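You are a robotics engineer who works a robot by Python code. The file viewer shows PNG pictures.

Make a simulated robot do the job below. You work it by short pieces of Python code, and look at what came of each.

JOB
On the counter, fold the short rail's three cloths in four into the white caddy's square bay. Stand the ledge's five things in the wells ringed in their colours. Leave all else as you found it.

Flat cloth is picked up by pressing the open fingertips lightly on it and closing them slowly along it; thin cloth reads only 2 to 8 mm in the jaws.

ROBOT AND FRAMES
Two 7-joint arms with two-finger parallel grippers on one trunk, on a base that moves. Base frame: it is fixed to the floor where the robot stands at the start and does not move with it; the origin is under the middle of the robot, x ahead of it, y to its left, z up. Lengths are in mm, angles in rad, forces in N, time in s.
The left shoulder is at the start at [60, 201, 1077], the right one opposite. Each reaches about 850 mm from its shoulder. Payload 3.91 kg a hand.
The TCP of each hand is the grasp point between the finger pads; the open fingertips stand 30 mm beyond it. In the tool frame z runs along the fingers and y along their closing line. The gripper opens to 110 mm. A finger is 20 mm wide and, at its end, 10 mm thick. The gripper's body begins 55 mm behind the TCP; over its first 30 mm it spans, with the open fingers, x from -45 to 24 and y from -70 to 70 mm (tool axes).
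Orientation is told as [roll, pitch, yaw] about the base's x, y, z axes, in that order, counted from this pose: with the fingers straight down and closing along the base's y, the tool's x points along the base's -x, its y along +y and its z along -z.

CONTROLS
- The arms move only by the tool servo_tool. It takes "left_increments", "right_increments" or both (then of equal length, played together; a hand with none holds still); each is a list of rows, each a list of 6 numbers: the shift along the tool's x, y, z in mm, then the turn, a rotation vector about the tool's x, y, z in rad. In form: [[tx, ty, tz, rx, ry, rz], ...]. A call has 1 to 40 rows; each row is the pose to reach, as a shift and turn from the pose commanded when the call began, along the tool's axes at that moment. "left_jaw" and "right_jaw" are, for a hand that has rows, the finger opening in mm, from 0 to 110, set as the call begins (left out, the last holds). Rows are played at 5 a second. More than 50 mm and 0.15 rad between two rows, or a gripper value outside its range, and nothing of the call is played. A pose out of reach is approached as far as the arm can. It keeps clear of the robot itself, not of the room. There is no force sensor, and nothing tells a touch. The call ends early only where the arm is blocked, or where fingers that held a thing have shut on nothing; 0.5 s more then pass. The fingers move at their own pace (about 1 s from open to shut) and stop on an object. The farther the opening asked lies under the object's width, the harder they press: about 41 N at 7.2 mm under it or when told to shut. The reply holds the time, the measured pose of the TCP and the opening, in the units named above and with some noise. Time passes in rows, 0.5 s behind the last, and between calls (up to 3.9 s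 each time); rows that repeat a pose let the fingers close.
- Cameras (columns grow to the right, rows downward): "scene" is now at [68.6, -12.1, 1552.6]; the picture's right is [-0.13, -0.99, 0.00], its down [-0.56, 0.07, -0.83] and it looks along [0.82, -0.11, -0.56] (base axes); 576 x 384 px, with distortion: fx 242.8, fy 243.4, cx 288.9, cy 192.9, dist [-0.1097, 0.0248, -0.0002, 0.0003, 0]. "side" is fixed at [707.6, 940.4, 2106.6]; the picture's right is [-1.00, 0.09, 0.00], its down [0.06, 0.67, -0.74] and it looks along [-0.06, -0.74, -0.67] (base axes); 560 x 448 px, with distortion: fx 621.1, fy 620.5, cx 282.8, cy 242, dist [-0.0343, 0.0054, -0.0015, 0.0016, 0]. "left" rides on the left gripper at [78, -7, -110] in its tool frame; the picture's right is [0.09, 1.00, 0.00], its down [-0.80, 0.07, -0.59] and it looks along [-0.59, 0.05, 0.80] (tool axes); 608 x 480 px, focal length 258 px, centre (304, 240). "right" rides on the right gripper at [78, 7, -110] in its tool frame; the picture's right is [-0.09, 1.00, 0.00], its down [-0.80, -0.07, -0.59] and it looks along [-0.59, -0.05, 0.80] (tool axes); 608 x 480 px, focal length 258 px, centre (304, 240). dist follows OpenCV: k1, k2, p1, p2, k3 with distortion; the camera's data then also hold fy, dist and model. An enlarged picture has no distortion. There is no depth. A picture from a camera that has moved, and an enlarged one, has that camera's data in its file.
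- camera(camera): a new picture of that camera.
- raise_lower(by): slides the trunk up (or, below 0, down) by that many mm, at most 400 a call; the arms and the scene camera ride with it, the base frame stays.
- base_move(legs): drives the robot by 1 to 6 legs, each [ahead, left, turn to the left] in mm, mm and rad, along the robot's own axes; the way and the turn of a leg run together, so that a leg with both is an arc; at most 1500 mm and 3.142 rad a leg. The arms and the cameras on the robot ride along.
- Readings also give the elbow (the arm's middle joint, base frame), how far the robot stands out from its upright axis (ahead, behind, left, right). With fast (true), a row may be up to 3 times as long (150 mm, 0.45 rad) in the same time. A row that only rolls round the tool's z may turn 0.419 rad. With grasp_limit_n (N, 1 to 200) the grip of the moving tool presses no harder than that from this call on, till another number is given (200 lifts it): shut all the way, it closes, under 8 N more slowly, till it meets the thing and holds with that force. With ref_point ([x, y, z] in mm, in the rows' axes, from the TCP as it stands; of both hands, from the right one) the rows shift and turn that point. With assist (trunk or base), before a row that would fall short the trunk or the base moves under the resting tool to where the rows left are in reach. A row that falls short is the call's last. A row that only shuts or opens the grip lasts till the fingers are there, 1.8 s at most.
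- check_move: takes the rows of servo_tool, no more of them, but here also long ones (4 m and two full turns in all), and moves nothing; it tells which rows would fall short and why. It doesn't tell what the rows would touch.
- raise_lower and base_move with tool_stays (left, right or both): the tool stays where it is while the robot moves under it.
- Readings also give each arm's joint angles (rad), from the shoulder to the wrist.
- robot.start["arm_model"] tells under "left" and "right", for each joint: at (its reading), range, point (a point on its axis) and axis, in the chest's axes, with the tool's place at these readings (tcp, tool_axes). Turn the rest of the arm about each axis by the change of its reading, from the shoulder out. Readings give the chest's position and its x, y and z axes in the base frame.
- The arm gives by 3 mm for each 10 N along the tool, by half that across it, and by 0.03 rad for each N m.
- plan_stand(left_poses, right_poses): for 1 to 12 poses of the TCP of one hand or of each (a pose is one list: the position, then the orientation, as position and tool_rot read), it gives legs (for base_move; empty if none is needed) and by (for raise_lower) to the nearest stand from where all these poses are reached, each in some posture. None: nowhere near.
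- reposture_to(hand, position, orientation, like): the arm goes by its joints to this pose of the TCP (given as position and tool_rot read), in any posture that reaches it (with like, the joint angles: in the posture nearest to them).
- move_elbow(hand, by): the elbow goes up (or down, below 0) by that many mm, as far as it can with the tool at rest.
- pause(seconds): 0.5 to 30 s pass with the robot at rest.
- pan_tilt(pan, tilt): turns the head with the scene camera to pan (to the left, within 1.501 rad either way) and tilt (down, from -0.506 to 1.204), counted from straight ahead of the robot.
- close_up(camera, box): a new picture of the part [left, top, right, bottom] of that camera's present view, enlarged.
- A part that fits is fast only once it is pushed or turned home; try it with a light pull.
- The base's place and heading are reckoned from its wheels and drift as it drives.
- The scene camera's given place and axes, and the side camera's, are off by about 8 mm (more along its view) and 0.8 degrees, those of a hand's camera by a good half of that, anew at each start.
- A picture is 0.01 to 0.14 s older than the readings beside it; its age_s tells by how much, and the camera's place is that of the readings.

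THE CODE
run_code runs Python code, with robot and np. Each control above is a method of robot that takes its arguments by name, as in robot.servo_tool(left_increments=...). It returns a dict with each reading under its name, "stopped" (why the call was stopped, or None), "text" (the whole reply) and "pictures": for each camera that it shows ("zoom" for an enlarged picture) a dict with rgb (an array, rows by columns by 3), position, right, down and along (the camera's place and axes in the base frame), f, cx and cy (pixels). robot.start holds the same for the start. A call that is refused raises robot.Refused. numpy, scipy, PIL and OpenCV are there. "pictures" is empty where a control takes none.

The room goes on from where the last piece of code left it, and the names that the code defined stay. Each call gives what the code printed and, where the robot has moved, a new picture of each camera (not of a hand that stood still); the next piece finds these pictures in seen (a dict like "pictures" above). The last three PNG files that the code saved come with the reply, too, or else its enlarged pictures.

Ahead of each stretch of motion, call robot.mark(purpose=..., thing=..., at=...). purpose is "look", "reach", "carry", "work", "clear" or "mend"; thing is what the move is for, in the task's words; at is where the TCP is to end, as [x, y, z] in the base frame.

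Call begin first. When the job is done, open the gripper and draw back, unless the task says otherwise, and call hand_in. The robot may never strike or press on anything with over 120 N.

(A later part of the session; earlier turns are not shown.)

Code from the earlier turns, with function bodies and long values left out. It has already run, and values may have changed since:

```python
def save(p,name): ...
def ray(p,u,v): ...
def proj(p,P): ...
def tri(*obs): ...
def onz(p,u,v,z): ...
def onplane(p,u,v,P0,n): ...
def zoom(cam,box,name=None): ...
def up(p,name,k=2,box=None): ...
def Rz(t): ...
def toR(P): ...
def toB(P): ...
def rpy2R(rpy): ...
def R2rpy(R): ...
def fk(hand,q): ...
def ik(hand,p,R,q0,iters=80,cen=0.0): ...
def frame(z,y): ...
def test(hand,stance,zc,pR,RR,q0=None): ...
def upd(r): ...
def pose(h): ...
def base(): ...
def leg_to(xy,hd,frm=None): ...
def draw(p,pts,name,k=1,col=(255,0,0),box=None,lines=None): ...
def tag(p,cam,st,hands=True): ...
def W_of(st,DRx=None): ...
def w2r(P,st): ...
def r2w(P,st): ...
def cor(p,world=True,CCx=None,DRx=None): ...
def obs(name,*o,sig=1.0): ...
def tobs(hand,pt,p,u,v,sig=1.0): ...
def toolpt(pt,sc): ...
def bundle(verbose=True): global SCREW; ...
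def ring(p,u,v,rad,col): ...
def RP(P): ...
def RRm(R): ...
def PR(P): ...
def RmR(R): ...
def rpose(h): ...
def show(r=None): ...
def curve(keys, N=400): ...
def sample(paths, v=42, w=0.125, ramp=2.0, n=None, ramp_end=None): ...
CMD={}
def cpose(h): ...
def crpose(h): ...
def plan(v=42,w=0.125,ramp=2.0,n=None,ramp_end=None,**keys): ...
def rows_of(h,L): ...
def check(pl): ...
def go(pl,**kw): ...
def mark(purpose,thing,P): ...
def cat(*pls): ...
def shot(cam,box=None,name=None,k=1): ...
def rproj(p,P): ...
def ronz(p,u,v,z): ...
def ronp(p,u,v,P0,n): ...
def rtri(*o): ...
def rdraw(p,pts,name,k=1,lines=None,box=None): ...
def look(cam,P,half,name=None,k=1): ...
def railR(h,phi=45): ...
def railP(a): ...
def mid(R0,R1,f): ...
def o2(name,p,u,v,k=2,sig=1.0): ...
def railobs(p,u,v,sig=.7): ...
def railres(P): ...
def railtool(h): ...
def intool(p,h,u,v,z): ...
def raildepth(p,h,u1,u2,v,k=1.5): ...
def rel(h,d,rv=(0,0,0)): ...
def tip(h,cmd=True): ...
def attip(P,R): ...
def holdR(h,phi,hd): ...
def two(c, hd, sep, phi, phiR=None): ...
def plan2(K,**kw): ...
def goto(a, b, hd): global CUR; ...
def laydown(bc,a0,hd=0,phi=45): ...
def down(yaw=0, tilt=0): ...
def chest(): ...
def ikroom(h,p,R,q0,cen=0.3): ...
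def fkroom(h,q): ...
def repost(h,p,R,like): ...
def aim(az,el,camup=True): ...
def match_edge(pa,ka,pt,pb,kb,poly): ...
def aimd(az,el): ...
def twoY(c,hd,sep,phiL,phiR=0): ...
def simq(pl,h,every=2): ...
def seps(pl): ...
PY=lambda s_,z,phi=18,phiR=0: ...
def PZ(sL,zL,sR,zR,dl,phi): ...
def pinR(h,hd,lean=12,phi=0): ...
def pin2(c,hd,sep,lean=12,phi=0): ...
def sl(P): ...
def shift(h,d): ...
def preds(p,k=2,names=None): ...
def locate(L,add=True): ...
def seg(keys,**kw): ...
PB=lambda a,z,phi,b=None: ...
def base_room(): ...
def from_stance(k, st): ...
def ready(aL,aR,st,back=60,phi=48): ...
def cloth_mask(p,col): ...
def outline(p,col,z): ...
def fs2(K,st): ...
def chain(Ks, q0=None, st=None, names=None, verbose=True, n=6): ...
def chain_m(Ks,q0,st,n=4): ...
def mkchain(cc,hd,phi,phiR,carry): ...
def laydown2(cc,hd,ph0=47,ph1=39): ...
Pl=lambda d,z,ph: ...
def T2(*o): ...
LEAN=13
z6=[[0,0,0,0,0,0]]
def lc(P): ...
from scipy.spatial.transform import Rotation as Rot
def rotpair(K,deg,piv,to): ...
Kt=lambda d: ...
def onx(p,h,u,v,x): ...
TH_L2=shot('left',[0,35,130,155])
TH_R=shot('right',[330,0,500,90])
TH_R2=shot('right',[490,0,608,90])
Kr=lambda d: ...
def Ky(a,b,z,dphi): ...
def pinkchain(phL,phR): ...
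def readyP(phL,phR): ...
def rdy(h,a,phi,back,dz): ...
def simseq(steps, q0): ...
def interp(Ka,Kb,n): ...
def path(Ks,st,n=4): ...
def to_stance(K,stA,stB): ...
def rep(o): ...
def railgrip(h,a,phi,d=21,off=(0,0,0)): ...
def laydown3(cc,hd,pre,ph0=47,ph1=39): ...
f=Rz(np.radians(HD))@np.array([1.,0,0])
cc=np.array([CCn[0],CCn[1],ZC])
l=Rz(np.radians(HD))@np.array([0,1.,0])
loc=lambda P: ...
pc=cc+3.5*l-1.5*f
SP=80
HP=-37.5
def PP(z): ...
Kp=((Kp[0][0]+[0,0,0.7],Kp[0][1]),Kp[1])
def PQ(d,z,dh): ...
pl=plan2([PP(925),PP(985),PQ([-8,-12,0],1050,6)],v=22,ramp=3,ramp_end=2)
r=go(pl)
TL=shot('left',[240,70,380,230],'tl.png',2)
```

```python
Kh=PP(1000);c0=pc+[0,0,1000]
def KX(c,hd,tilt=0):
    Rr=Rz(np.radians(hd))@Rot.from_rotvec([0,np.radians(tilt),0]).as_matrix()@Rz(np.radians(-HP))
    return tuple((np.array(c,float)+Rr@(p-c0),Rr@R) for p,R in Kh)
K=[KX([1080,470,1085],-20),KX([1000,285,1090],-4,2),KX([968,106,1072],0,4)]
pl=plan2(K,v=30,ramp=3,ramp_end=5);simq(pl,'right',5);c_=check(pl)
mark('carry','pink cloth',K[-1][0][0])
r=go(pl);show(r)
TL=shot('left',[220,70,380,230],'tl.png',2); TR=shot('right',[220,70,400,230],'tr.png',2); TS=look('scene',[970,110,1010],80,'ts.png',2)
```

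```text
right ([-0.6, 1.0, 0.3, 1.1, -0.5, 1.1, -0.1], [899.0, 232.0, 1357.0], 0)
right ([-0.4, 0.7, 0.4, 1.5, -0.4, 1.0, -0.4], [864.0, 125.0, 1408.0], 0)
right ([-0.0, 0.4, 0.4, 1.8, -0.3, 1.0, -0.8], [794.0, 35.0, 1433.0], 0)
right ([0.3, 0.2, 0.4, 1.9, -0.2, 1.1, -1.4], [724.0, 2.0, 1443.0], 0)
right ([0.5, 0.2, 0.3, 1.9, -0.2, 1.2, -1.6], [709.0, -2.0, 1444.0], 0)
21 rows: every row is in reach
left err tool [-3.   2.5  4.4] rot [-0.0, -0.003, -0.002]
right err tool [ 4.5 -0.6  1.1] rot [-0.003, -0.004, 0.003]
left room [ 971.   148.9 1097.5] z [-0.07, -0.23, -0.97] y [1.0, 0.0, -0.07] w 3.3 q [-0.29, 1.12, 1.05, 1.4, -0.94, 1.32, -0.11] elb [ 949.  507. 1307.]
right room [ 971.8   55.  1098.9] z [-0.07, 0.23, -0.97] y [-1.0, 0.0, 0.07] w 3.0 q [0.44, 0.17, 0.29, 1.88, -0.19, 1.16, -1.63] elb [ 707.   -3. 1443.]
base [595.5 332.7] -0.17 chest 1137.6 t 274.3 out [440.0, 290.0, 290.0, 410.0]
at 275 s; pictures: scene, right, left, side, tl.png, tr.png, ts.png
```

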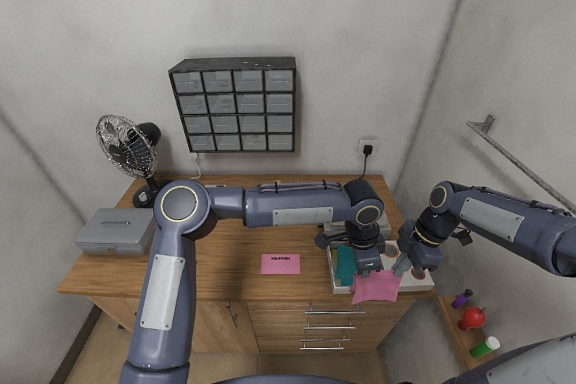

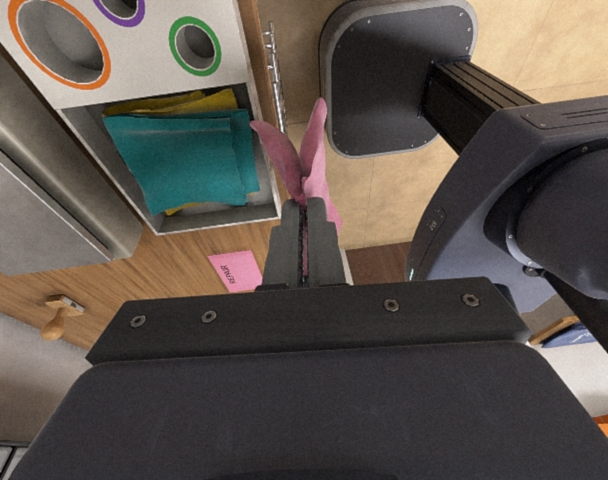

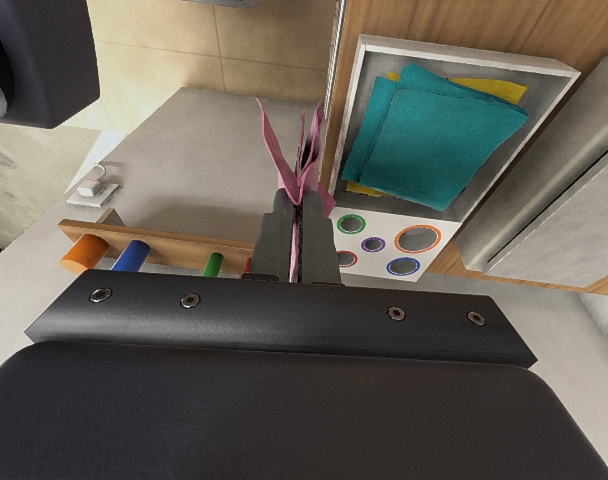

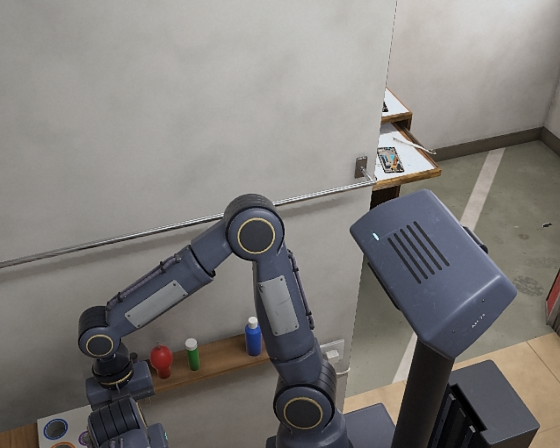

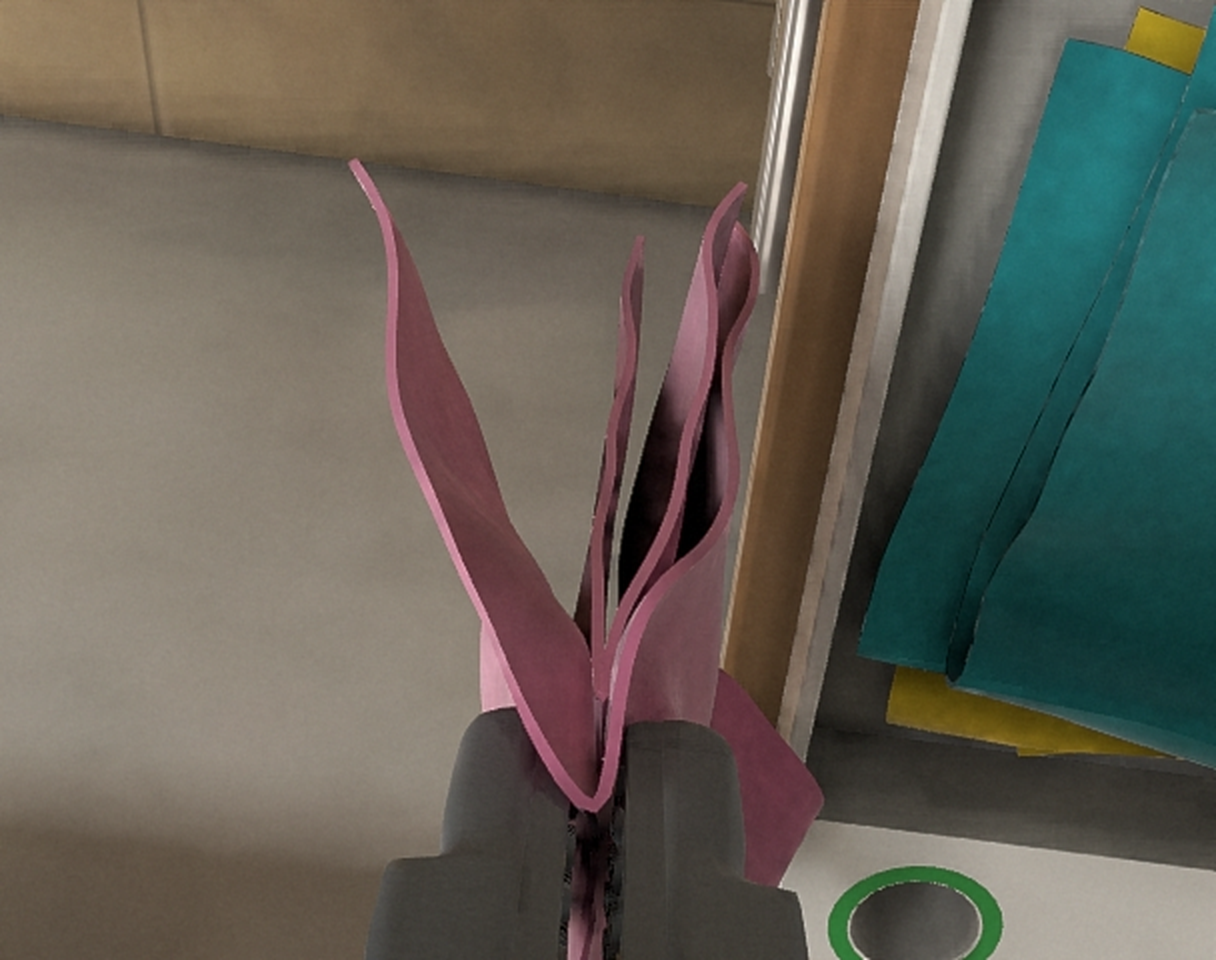

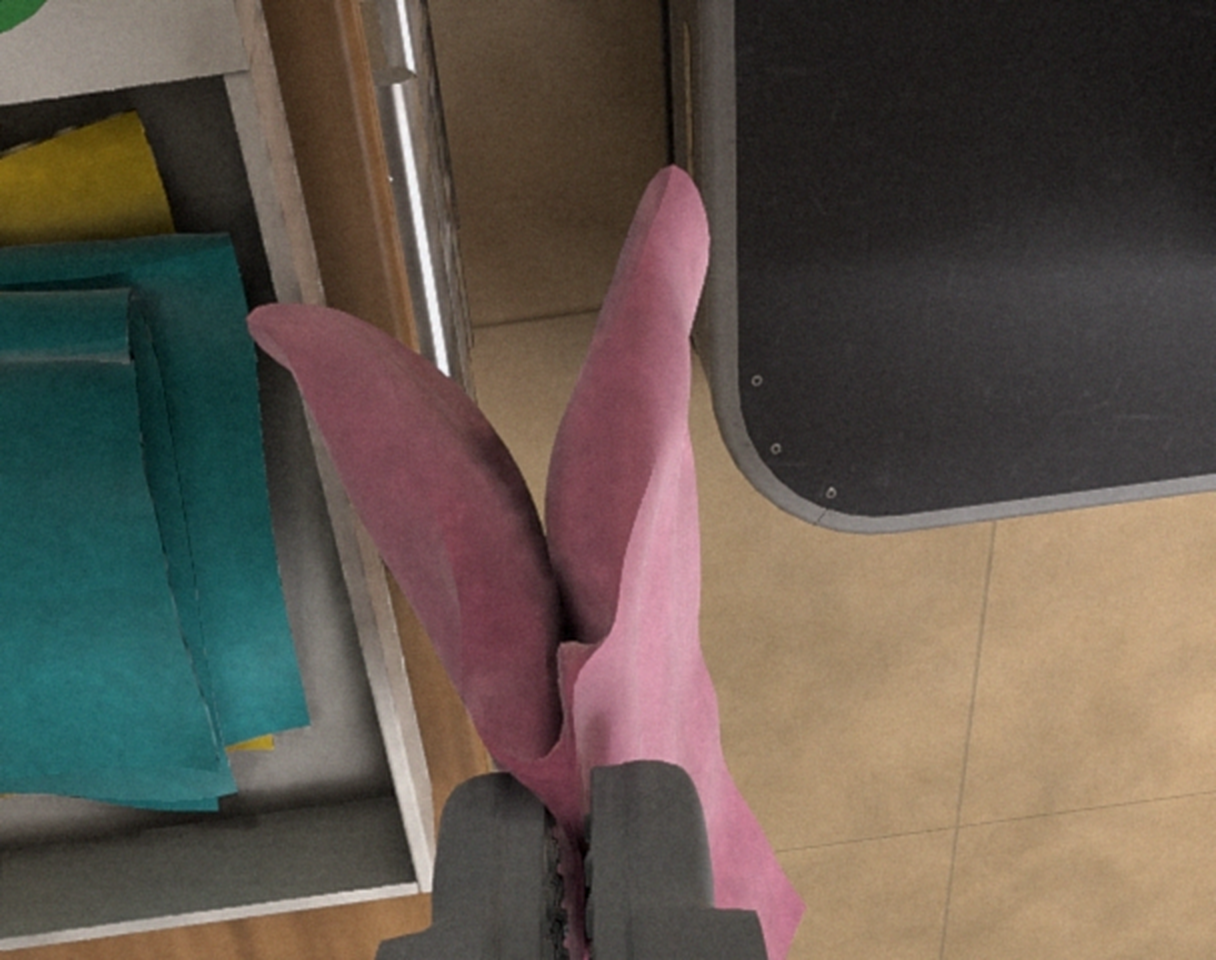

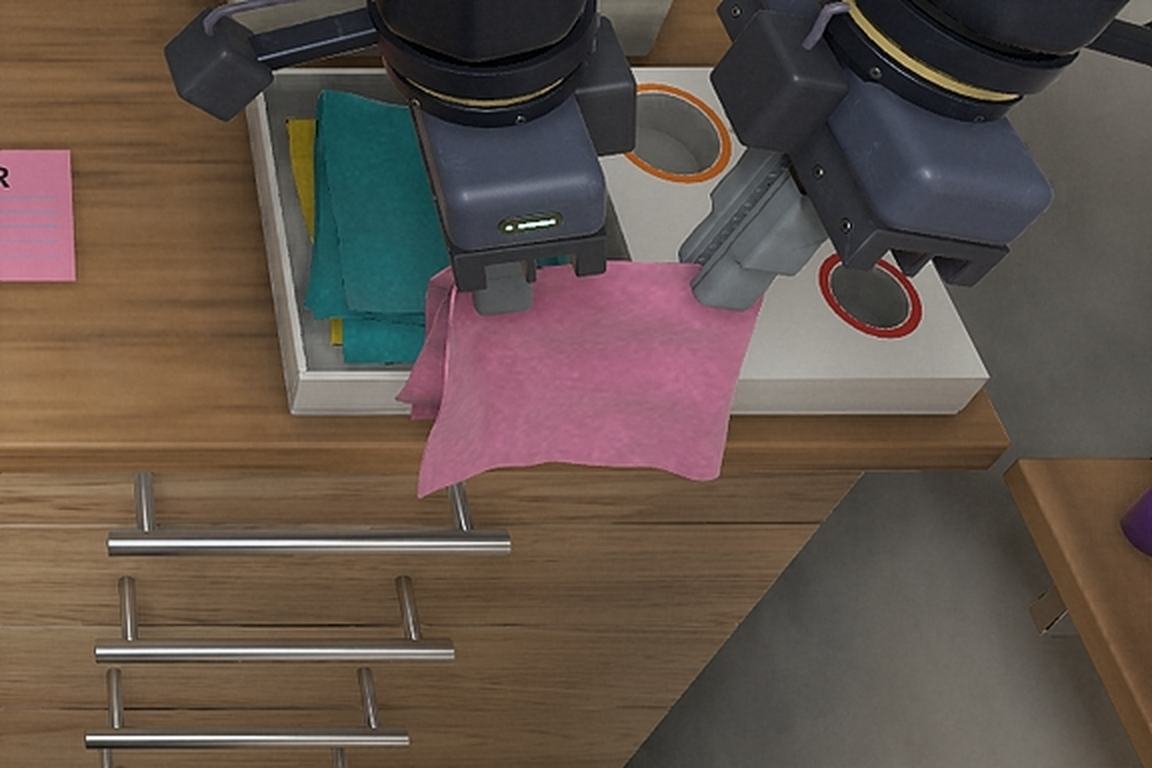

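```python
print('out near',T2((TL,354,160),(TR,803,908),(TS,419,497)))
print('in far',T2((TL,742,184),(TS,396,399)))
print('out far',T2((TL,737,224),(TS,411,417)))
print('in near',[ronz(TL,640/2,237/2,z).round().tolist() for z in(965,955,945)])
print('fold near',T2((TR,672,166),(TS,719,477)))
print('fold far',T2((TR,248,322),(TL,822,800)))
print('bay near-left top',T2((TR,431,890),(TS,299,373)),'near-right inner',T2((TR,225,73),(TL,790,818)))
print(tip('left',False),tip('right',False),tip('left',True),tip('right',True))
print(cor(TL)['position'],cor(TR)['position'])
```

```text
out near (array([927.6, 164.9, 982.9]), [0.9, 0.3, 0.7])
in far (array([975.3, 161.7, 965.9]), [0.7, 0.7])
out far (array([975.1, 151.8, 951.2]), [1.8, 1.8])
in near [[963.0, 152.0, 965.0], [962.0, 148.0, 955.0], [962.0, 144.0, 945.0]]
fold near (array([943.7,  37.1, 965. ]), [0.8, 0.8])
fold far (array([1005.9,   53. ,  959. ]), [0.2, 0.2])
bay near-left top (array([1002. ,  195. ,  934.1]), [0.7, 0.7]) near-right inner (array([1003.6,   27.9,  936.7]), [0.3, 0.3])
[ 968.9  142.1 1068.4] [ 969.7   61.9 1069.8] [ 966.7  146.1 1072.1] [ 969.3   65.9 1071.9]
[ 880.6  482.8 1181.4] [ 952.2  200.4 1186.1]
at 275 s; pictures: none, as the robot has not moved
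```

```python
K=[KX([957,110,1044],0,5),KX([966,111,1026],0,6),KX([1015,111,1022],0,8),KX([1075,111,989],0,12),KX([1124,111,952],0,15)]
pl=plan2(K,v=20,ramp=2.5,ramp_end=4)
simq(pl,'right',5);c_=check(pl)
mark('carry','pink cloth',K[-1][0][0])
r=go(pl);show(r)
TL=shot('left',[100,60,420,280],'tl.png',2); TR=shot('right',[220,60,540,280],'tr.png',2); TS=look('scene',[1085,110,925],110,'ts.png',2)
```

```text
right ([0.4, 0.2, 0.3, 1.9, -0.2, 1.2, -1.6], [709.0, -4.0, 1442.0], 0)
right ([0.4, 0.4, 0.3, 1.7, -0.3, 1.1, -1.5], [782.0, -22.0, 1411.0], 0)
right ([0.3, 0.7, 0.2, 1.4, -0.3, 1.3, -1.5], [875.0, -21.0, 1346.0], 0)
right ([0.3, 0.9, 0.2, 1.2, -0.3, 1.3, -1.5], [907.0, -14.0, 1312.0], 0)
15 rows: every row is in reach
left err tool [-2.5  2.3  3.8] rot [-0.0, -0.002, -0.003]
right err tool [ 3.7 -0.8  0.6] rot [0.0, -0.003, -0.006]
left room [1131.8  154.5  976.9] z [-0.25, -0.23, -0.94] y [0.97, 0.0, -0.26] w 3.3 q [-0.32, 1.54, 0.94, 0.6, -0.9, 1.52, -0.69] elb [ 978.  439. 1186.]
right room [1133.2   60.8  978.3] z [-0.25, 0.23, -0.94] y [-0.97, -0.01, 0.26] w 3.0 q [0.3, 0.88, 0.22, 1.19, -0.32, 1.34, -1.53] elb [ 905.  -14. 1315.]
base [595.5 332.7] -0.17 chest 1138.5 t 278.1 out [650.0, 290.0, 290.0, 420.0]
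at 278 s; pictures: scene, right, left, side, tl.png, tr.png, ts.png
```

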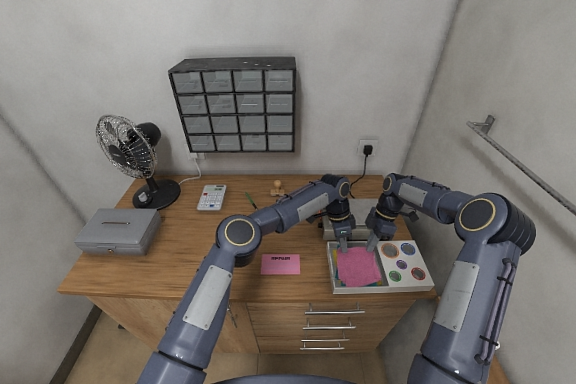

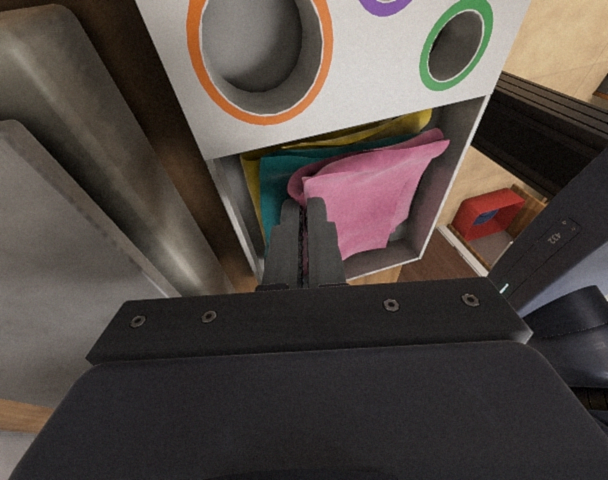

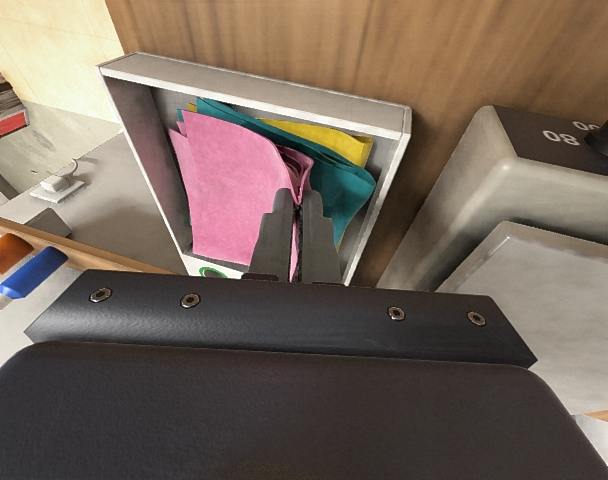

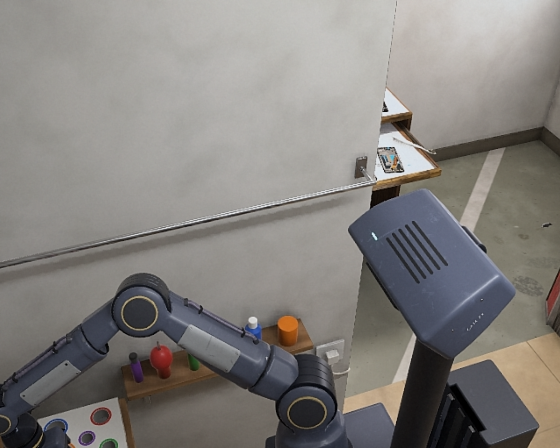

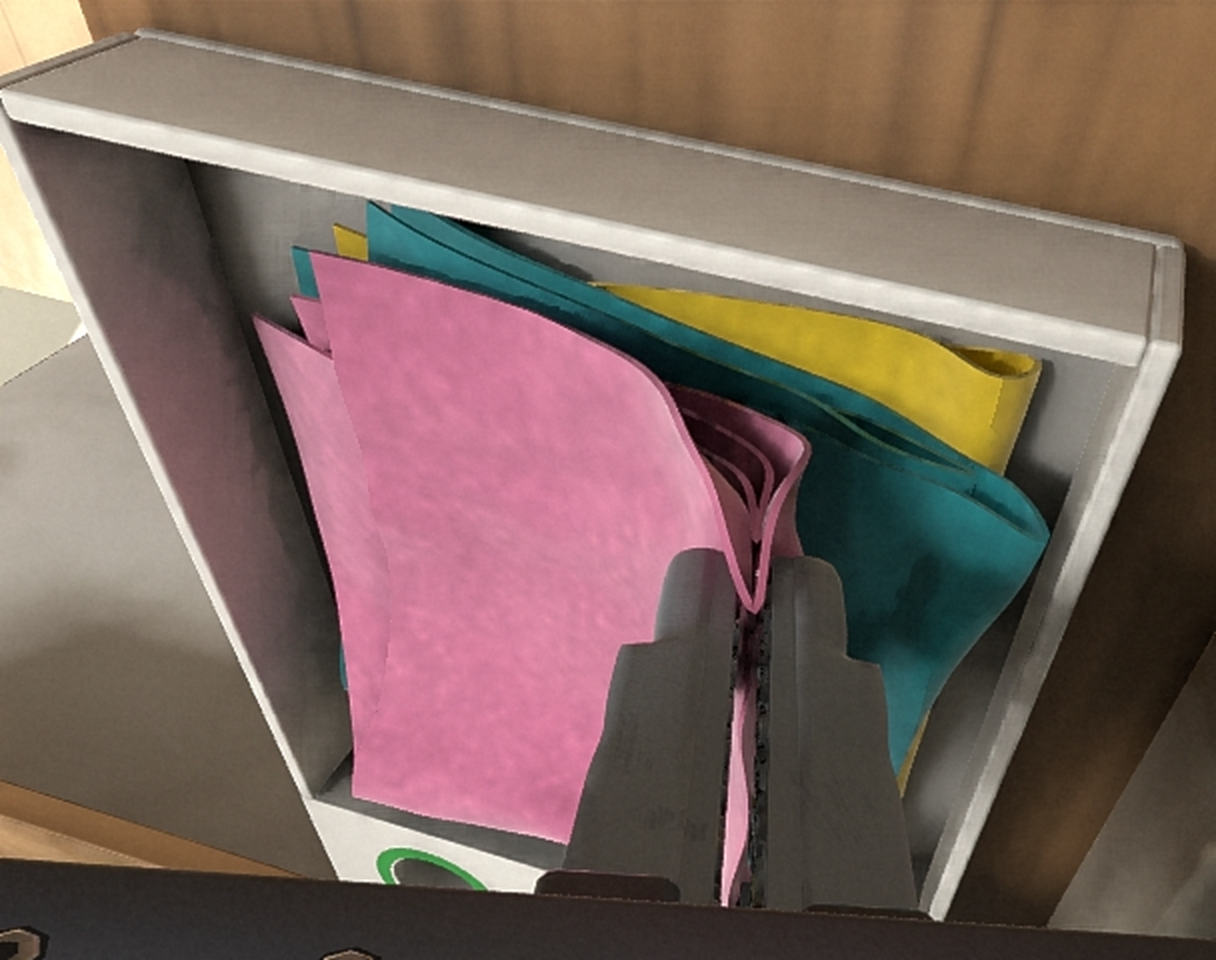

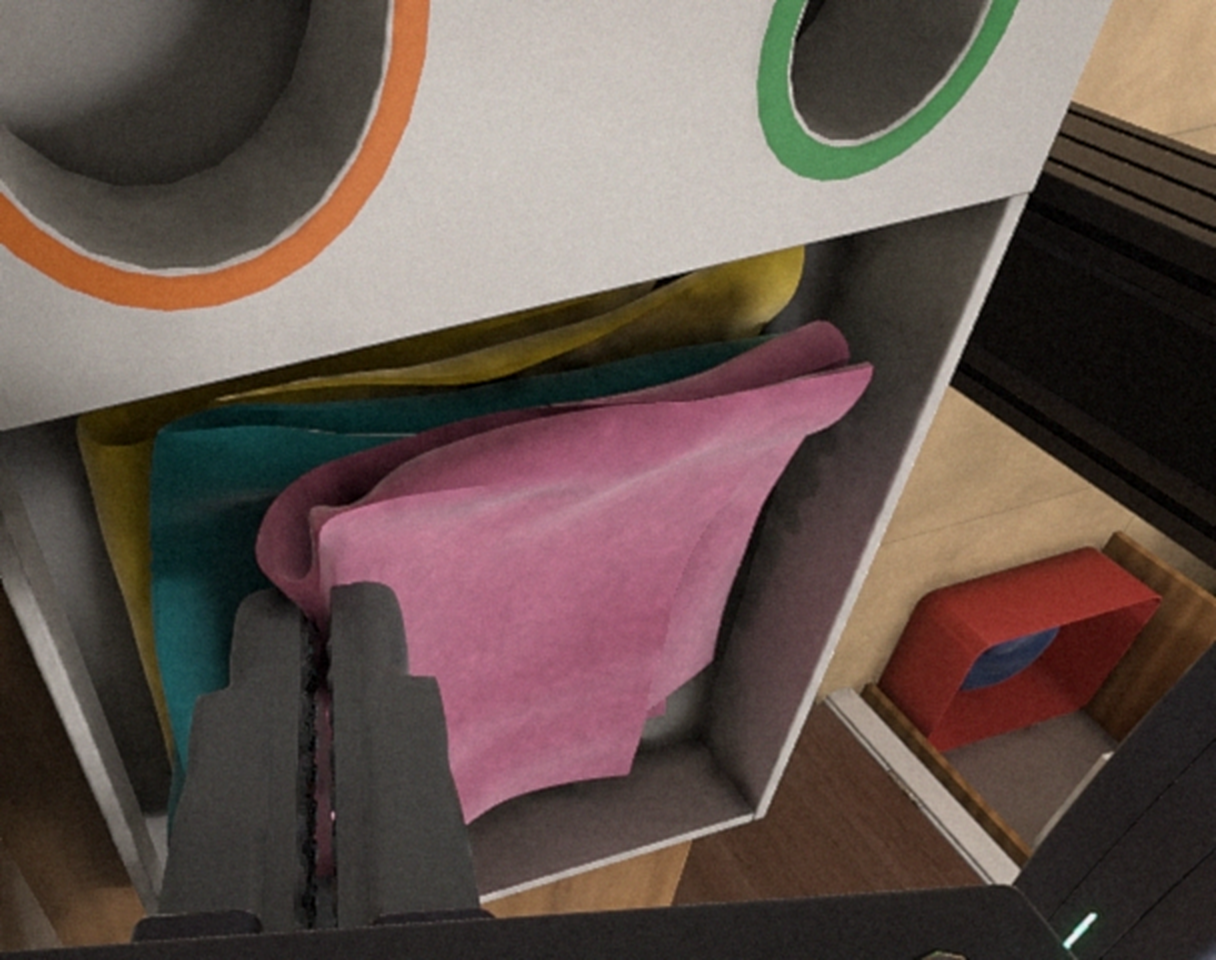

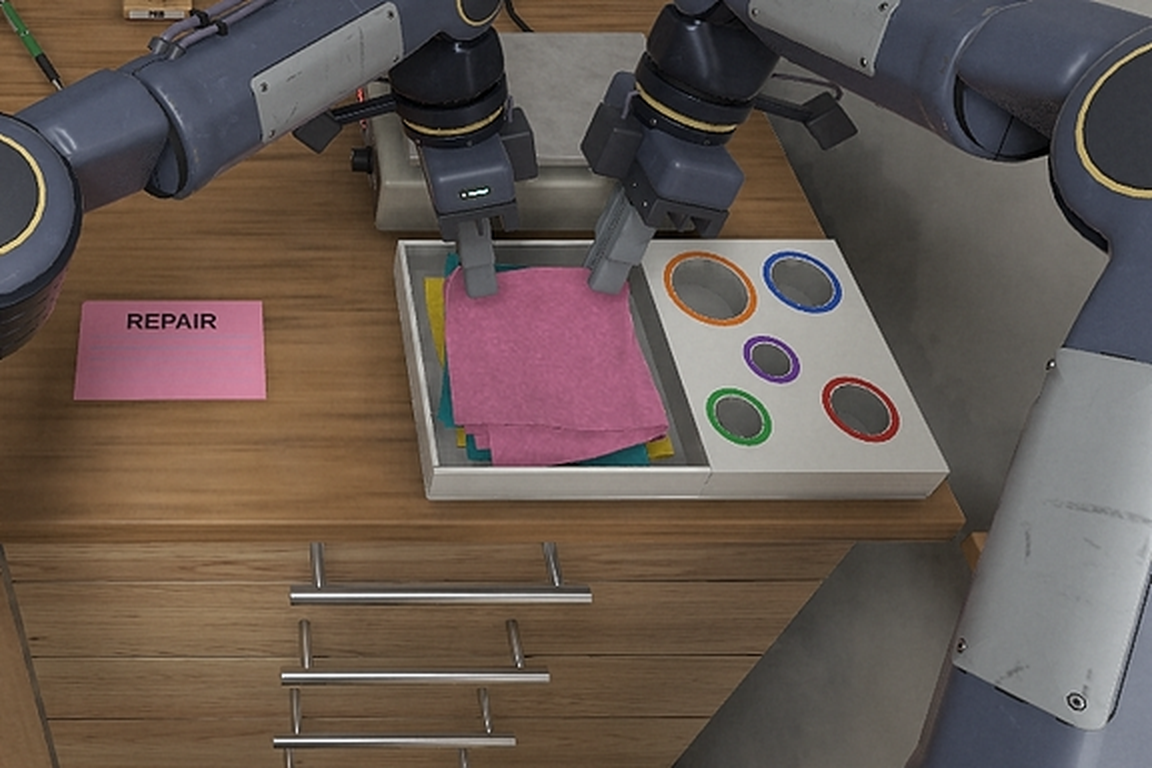

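```python
hold={h:[crpose(h)]*2 for h in('left','right')}
K=[KX([1132,111,965],0,15),KX([1142,111,988],0,15),KX([1128,111,1040],0,10)]
pl=cat(hold,plan2(K,v=17,ramp=2,ramp_end=2))
mark('clear','pink cloth',K[-1][0][0])
r=go(pl,left_jaw=20,right_jaw=20);show(r);CMD.clear()
TL=shot('left',[130,40,400,260],'tl.png',2); TR=shot('right',[200,40,470,260],'tr.png',2); TS=look('scene',[1085,110,925],110,'ts.png',2)
```

```text
left err tool [0.6 2.2 3.5] rot [0.005, 0.006, -0.006]
right err tool [ 0.9 -1.6  0.5] rot [0.002, 0.002, -0.004]
left room [1133.3  157.7 1065.1] z [-0.17, -0.22, -0.96] y [0.98, 0.0, -0.18] w 20.4 q [-0.36, 1.4, 0.99, 0.61, -0.94, 1.6, -0.64] elb [ 969.  445. 1234.]
right room [1135.8   63.4 1067.6] z [-0.17, 0.22, -0.96] y [-0.99, -0.0, 0.17] w 19.8 q [0.26, 0.71, 0.25, 1.19, -0.3, 1.42, -1.52] elb [ 870.   -8. 1360.]
base [595.5 332.7] -0.17 chest 1139.2 t 281.7 out [630.0, 290.0, 290.0, 420.0]
at 282 s; pictures: scene, right, left, side, tl.png, tr.png, ts.png
```

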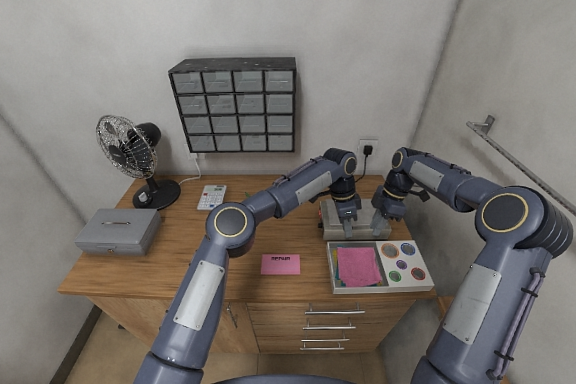

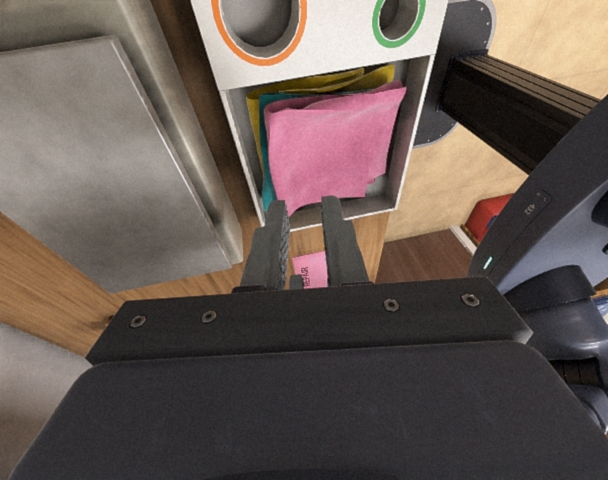

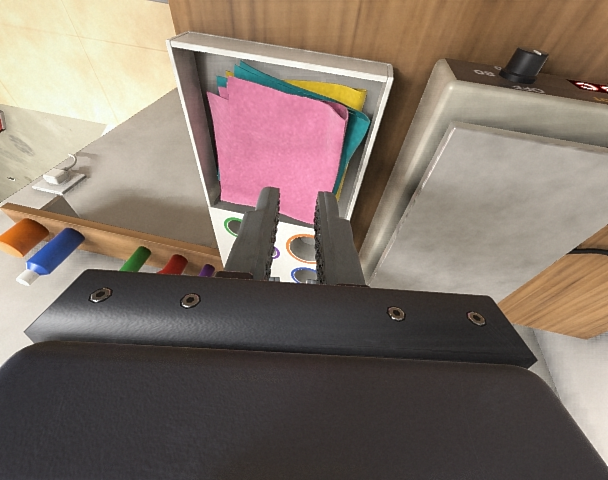

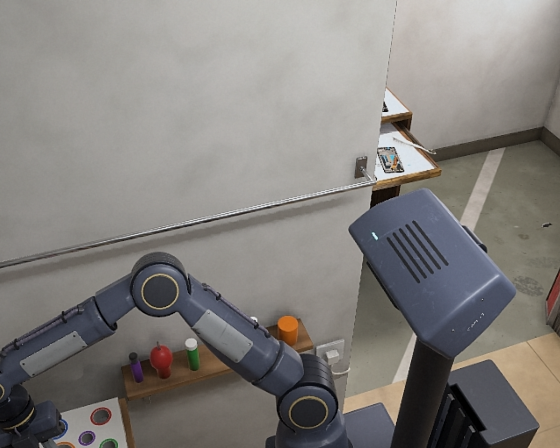

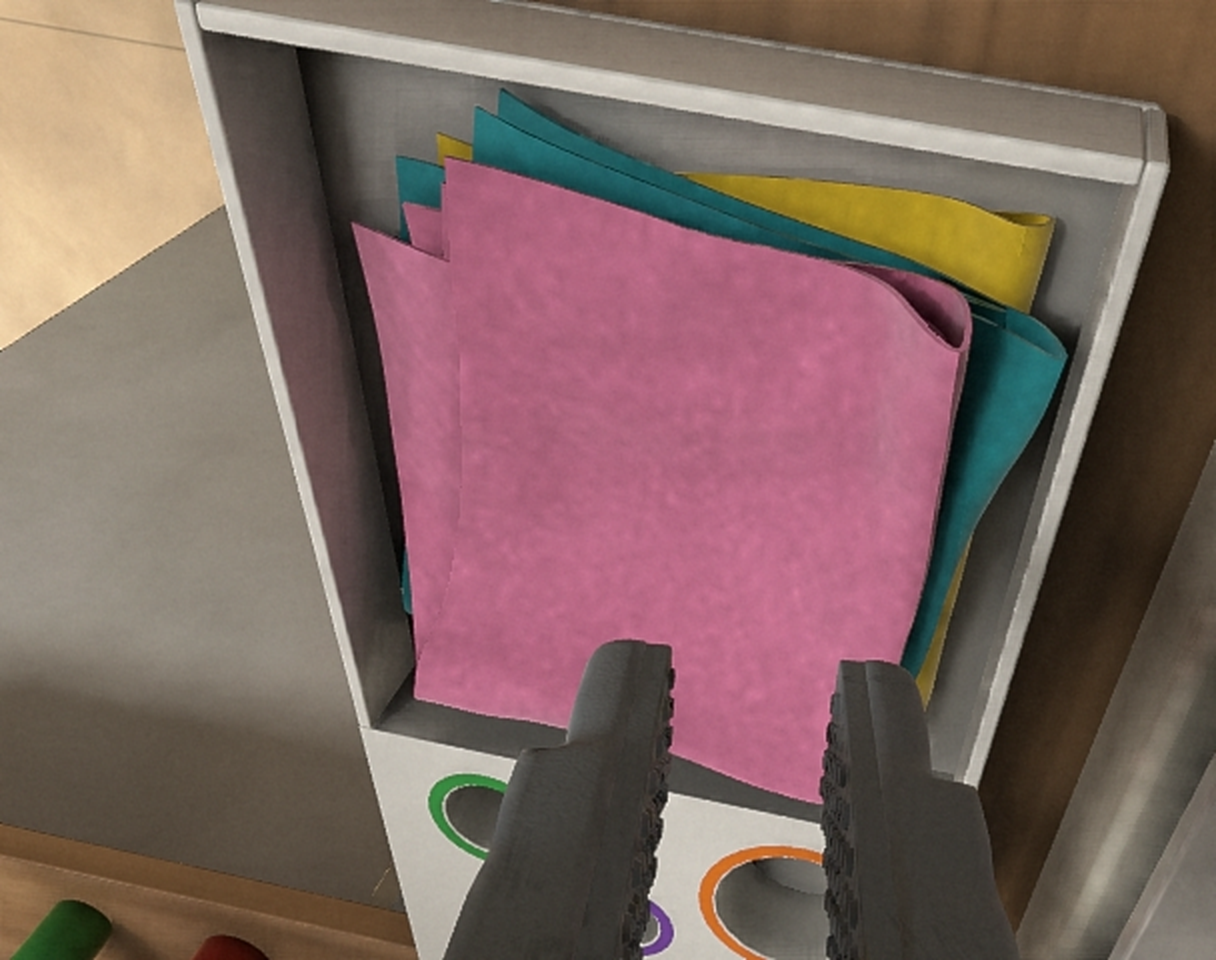

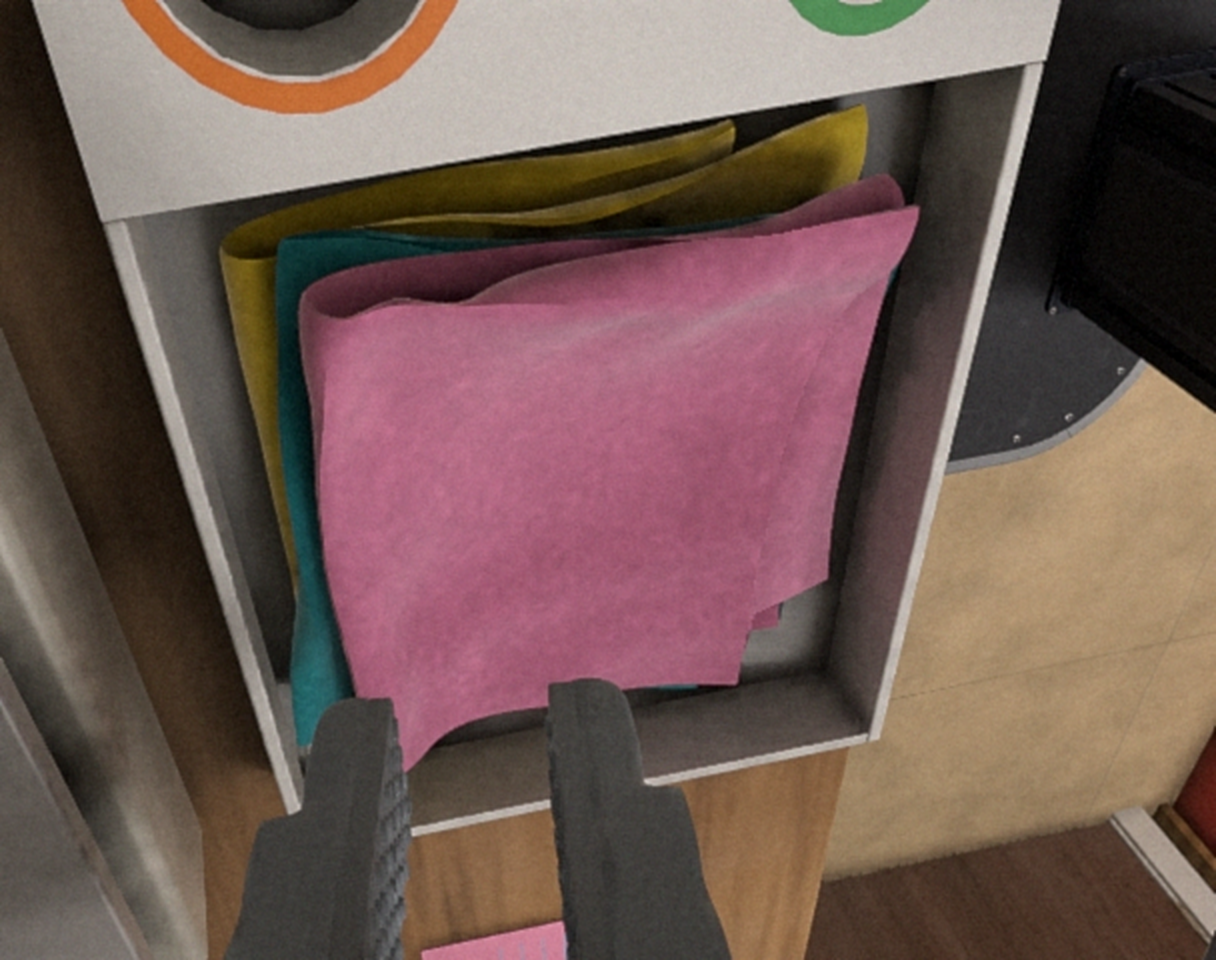

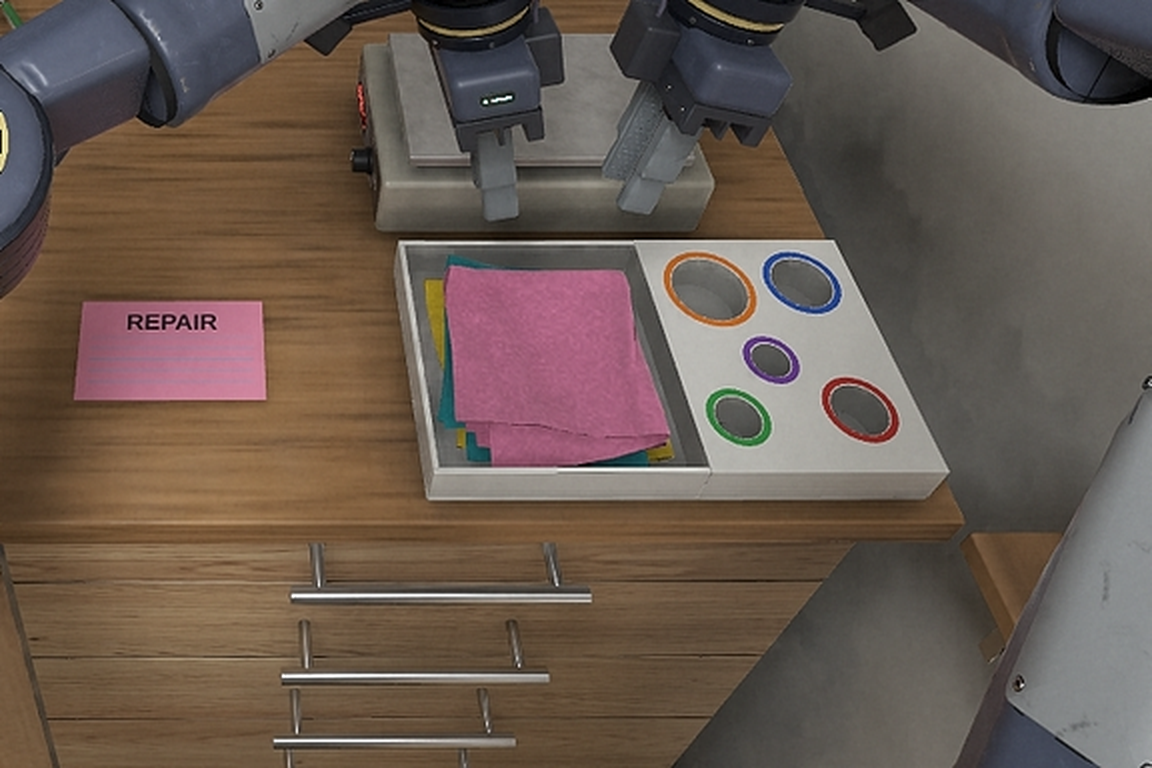

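```python
print('out near',T2((TL,446,157),(TR,737,685),(TS,455,421)))
print('far',T2((TL,352,222),(TR,828,580),(TS,492,465)))
print('apex L',T2((TL,958,351),(TS,450,266)))
print('fold near',T2((TL,415,697),(TR,918,207),(TS,670,434)))
print('centre',T2((TR,322,316),(TS,625,271)))
up(TH_L2,'a.png',2);up(TH_R,'b.png',2);up(TH_R2,'c.png',2)
```

```text
out near (array([1041. ,  173.3,  922.2]), [1.1, 0.4, 1.0])
far (array([1014.5,  152.8,  912.8]), [0.9, 1.9, 2.0])
apex L (array([1143.7,  163.8,  943.3]), [0.8, 0.8])
fold near (array([1022.8,   47.7,  939.3]), [0.8, 0.7, 0.4])
centre (array([1138.6,   46. ,  944.9]), [0.1, 0.1])
at 282 s; pictures: a.png, b.png, c.png
```

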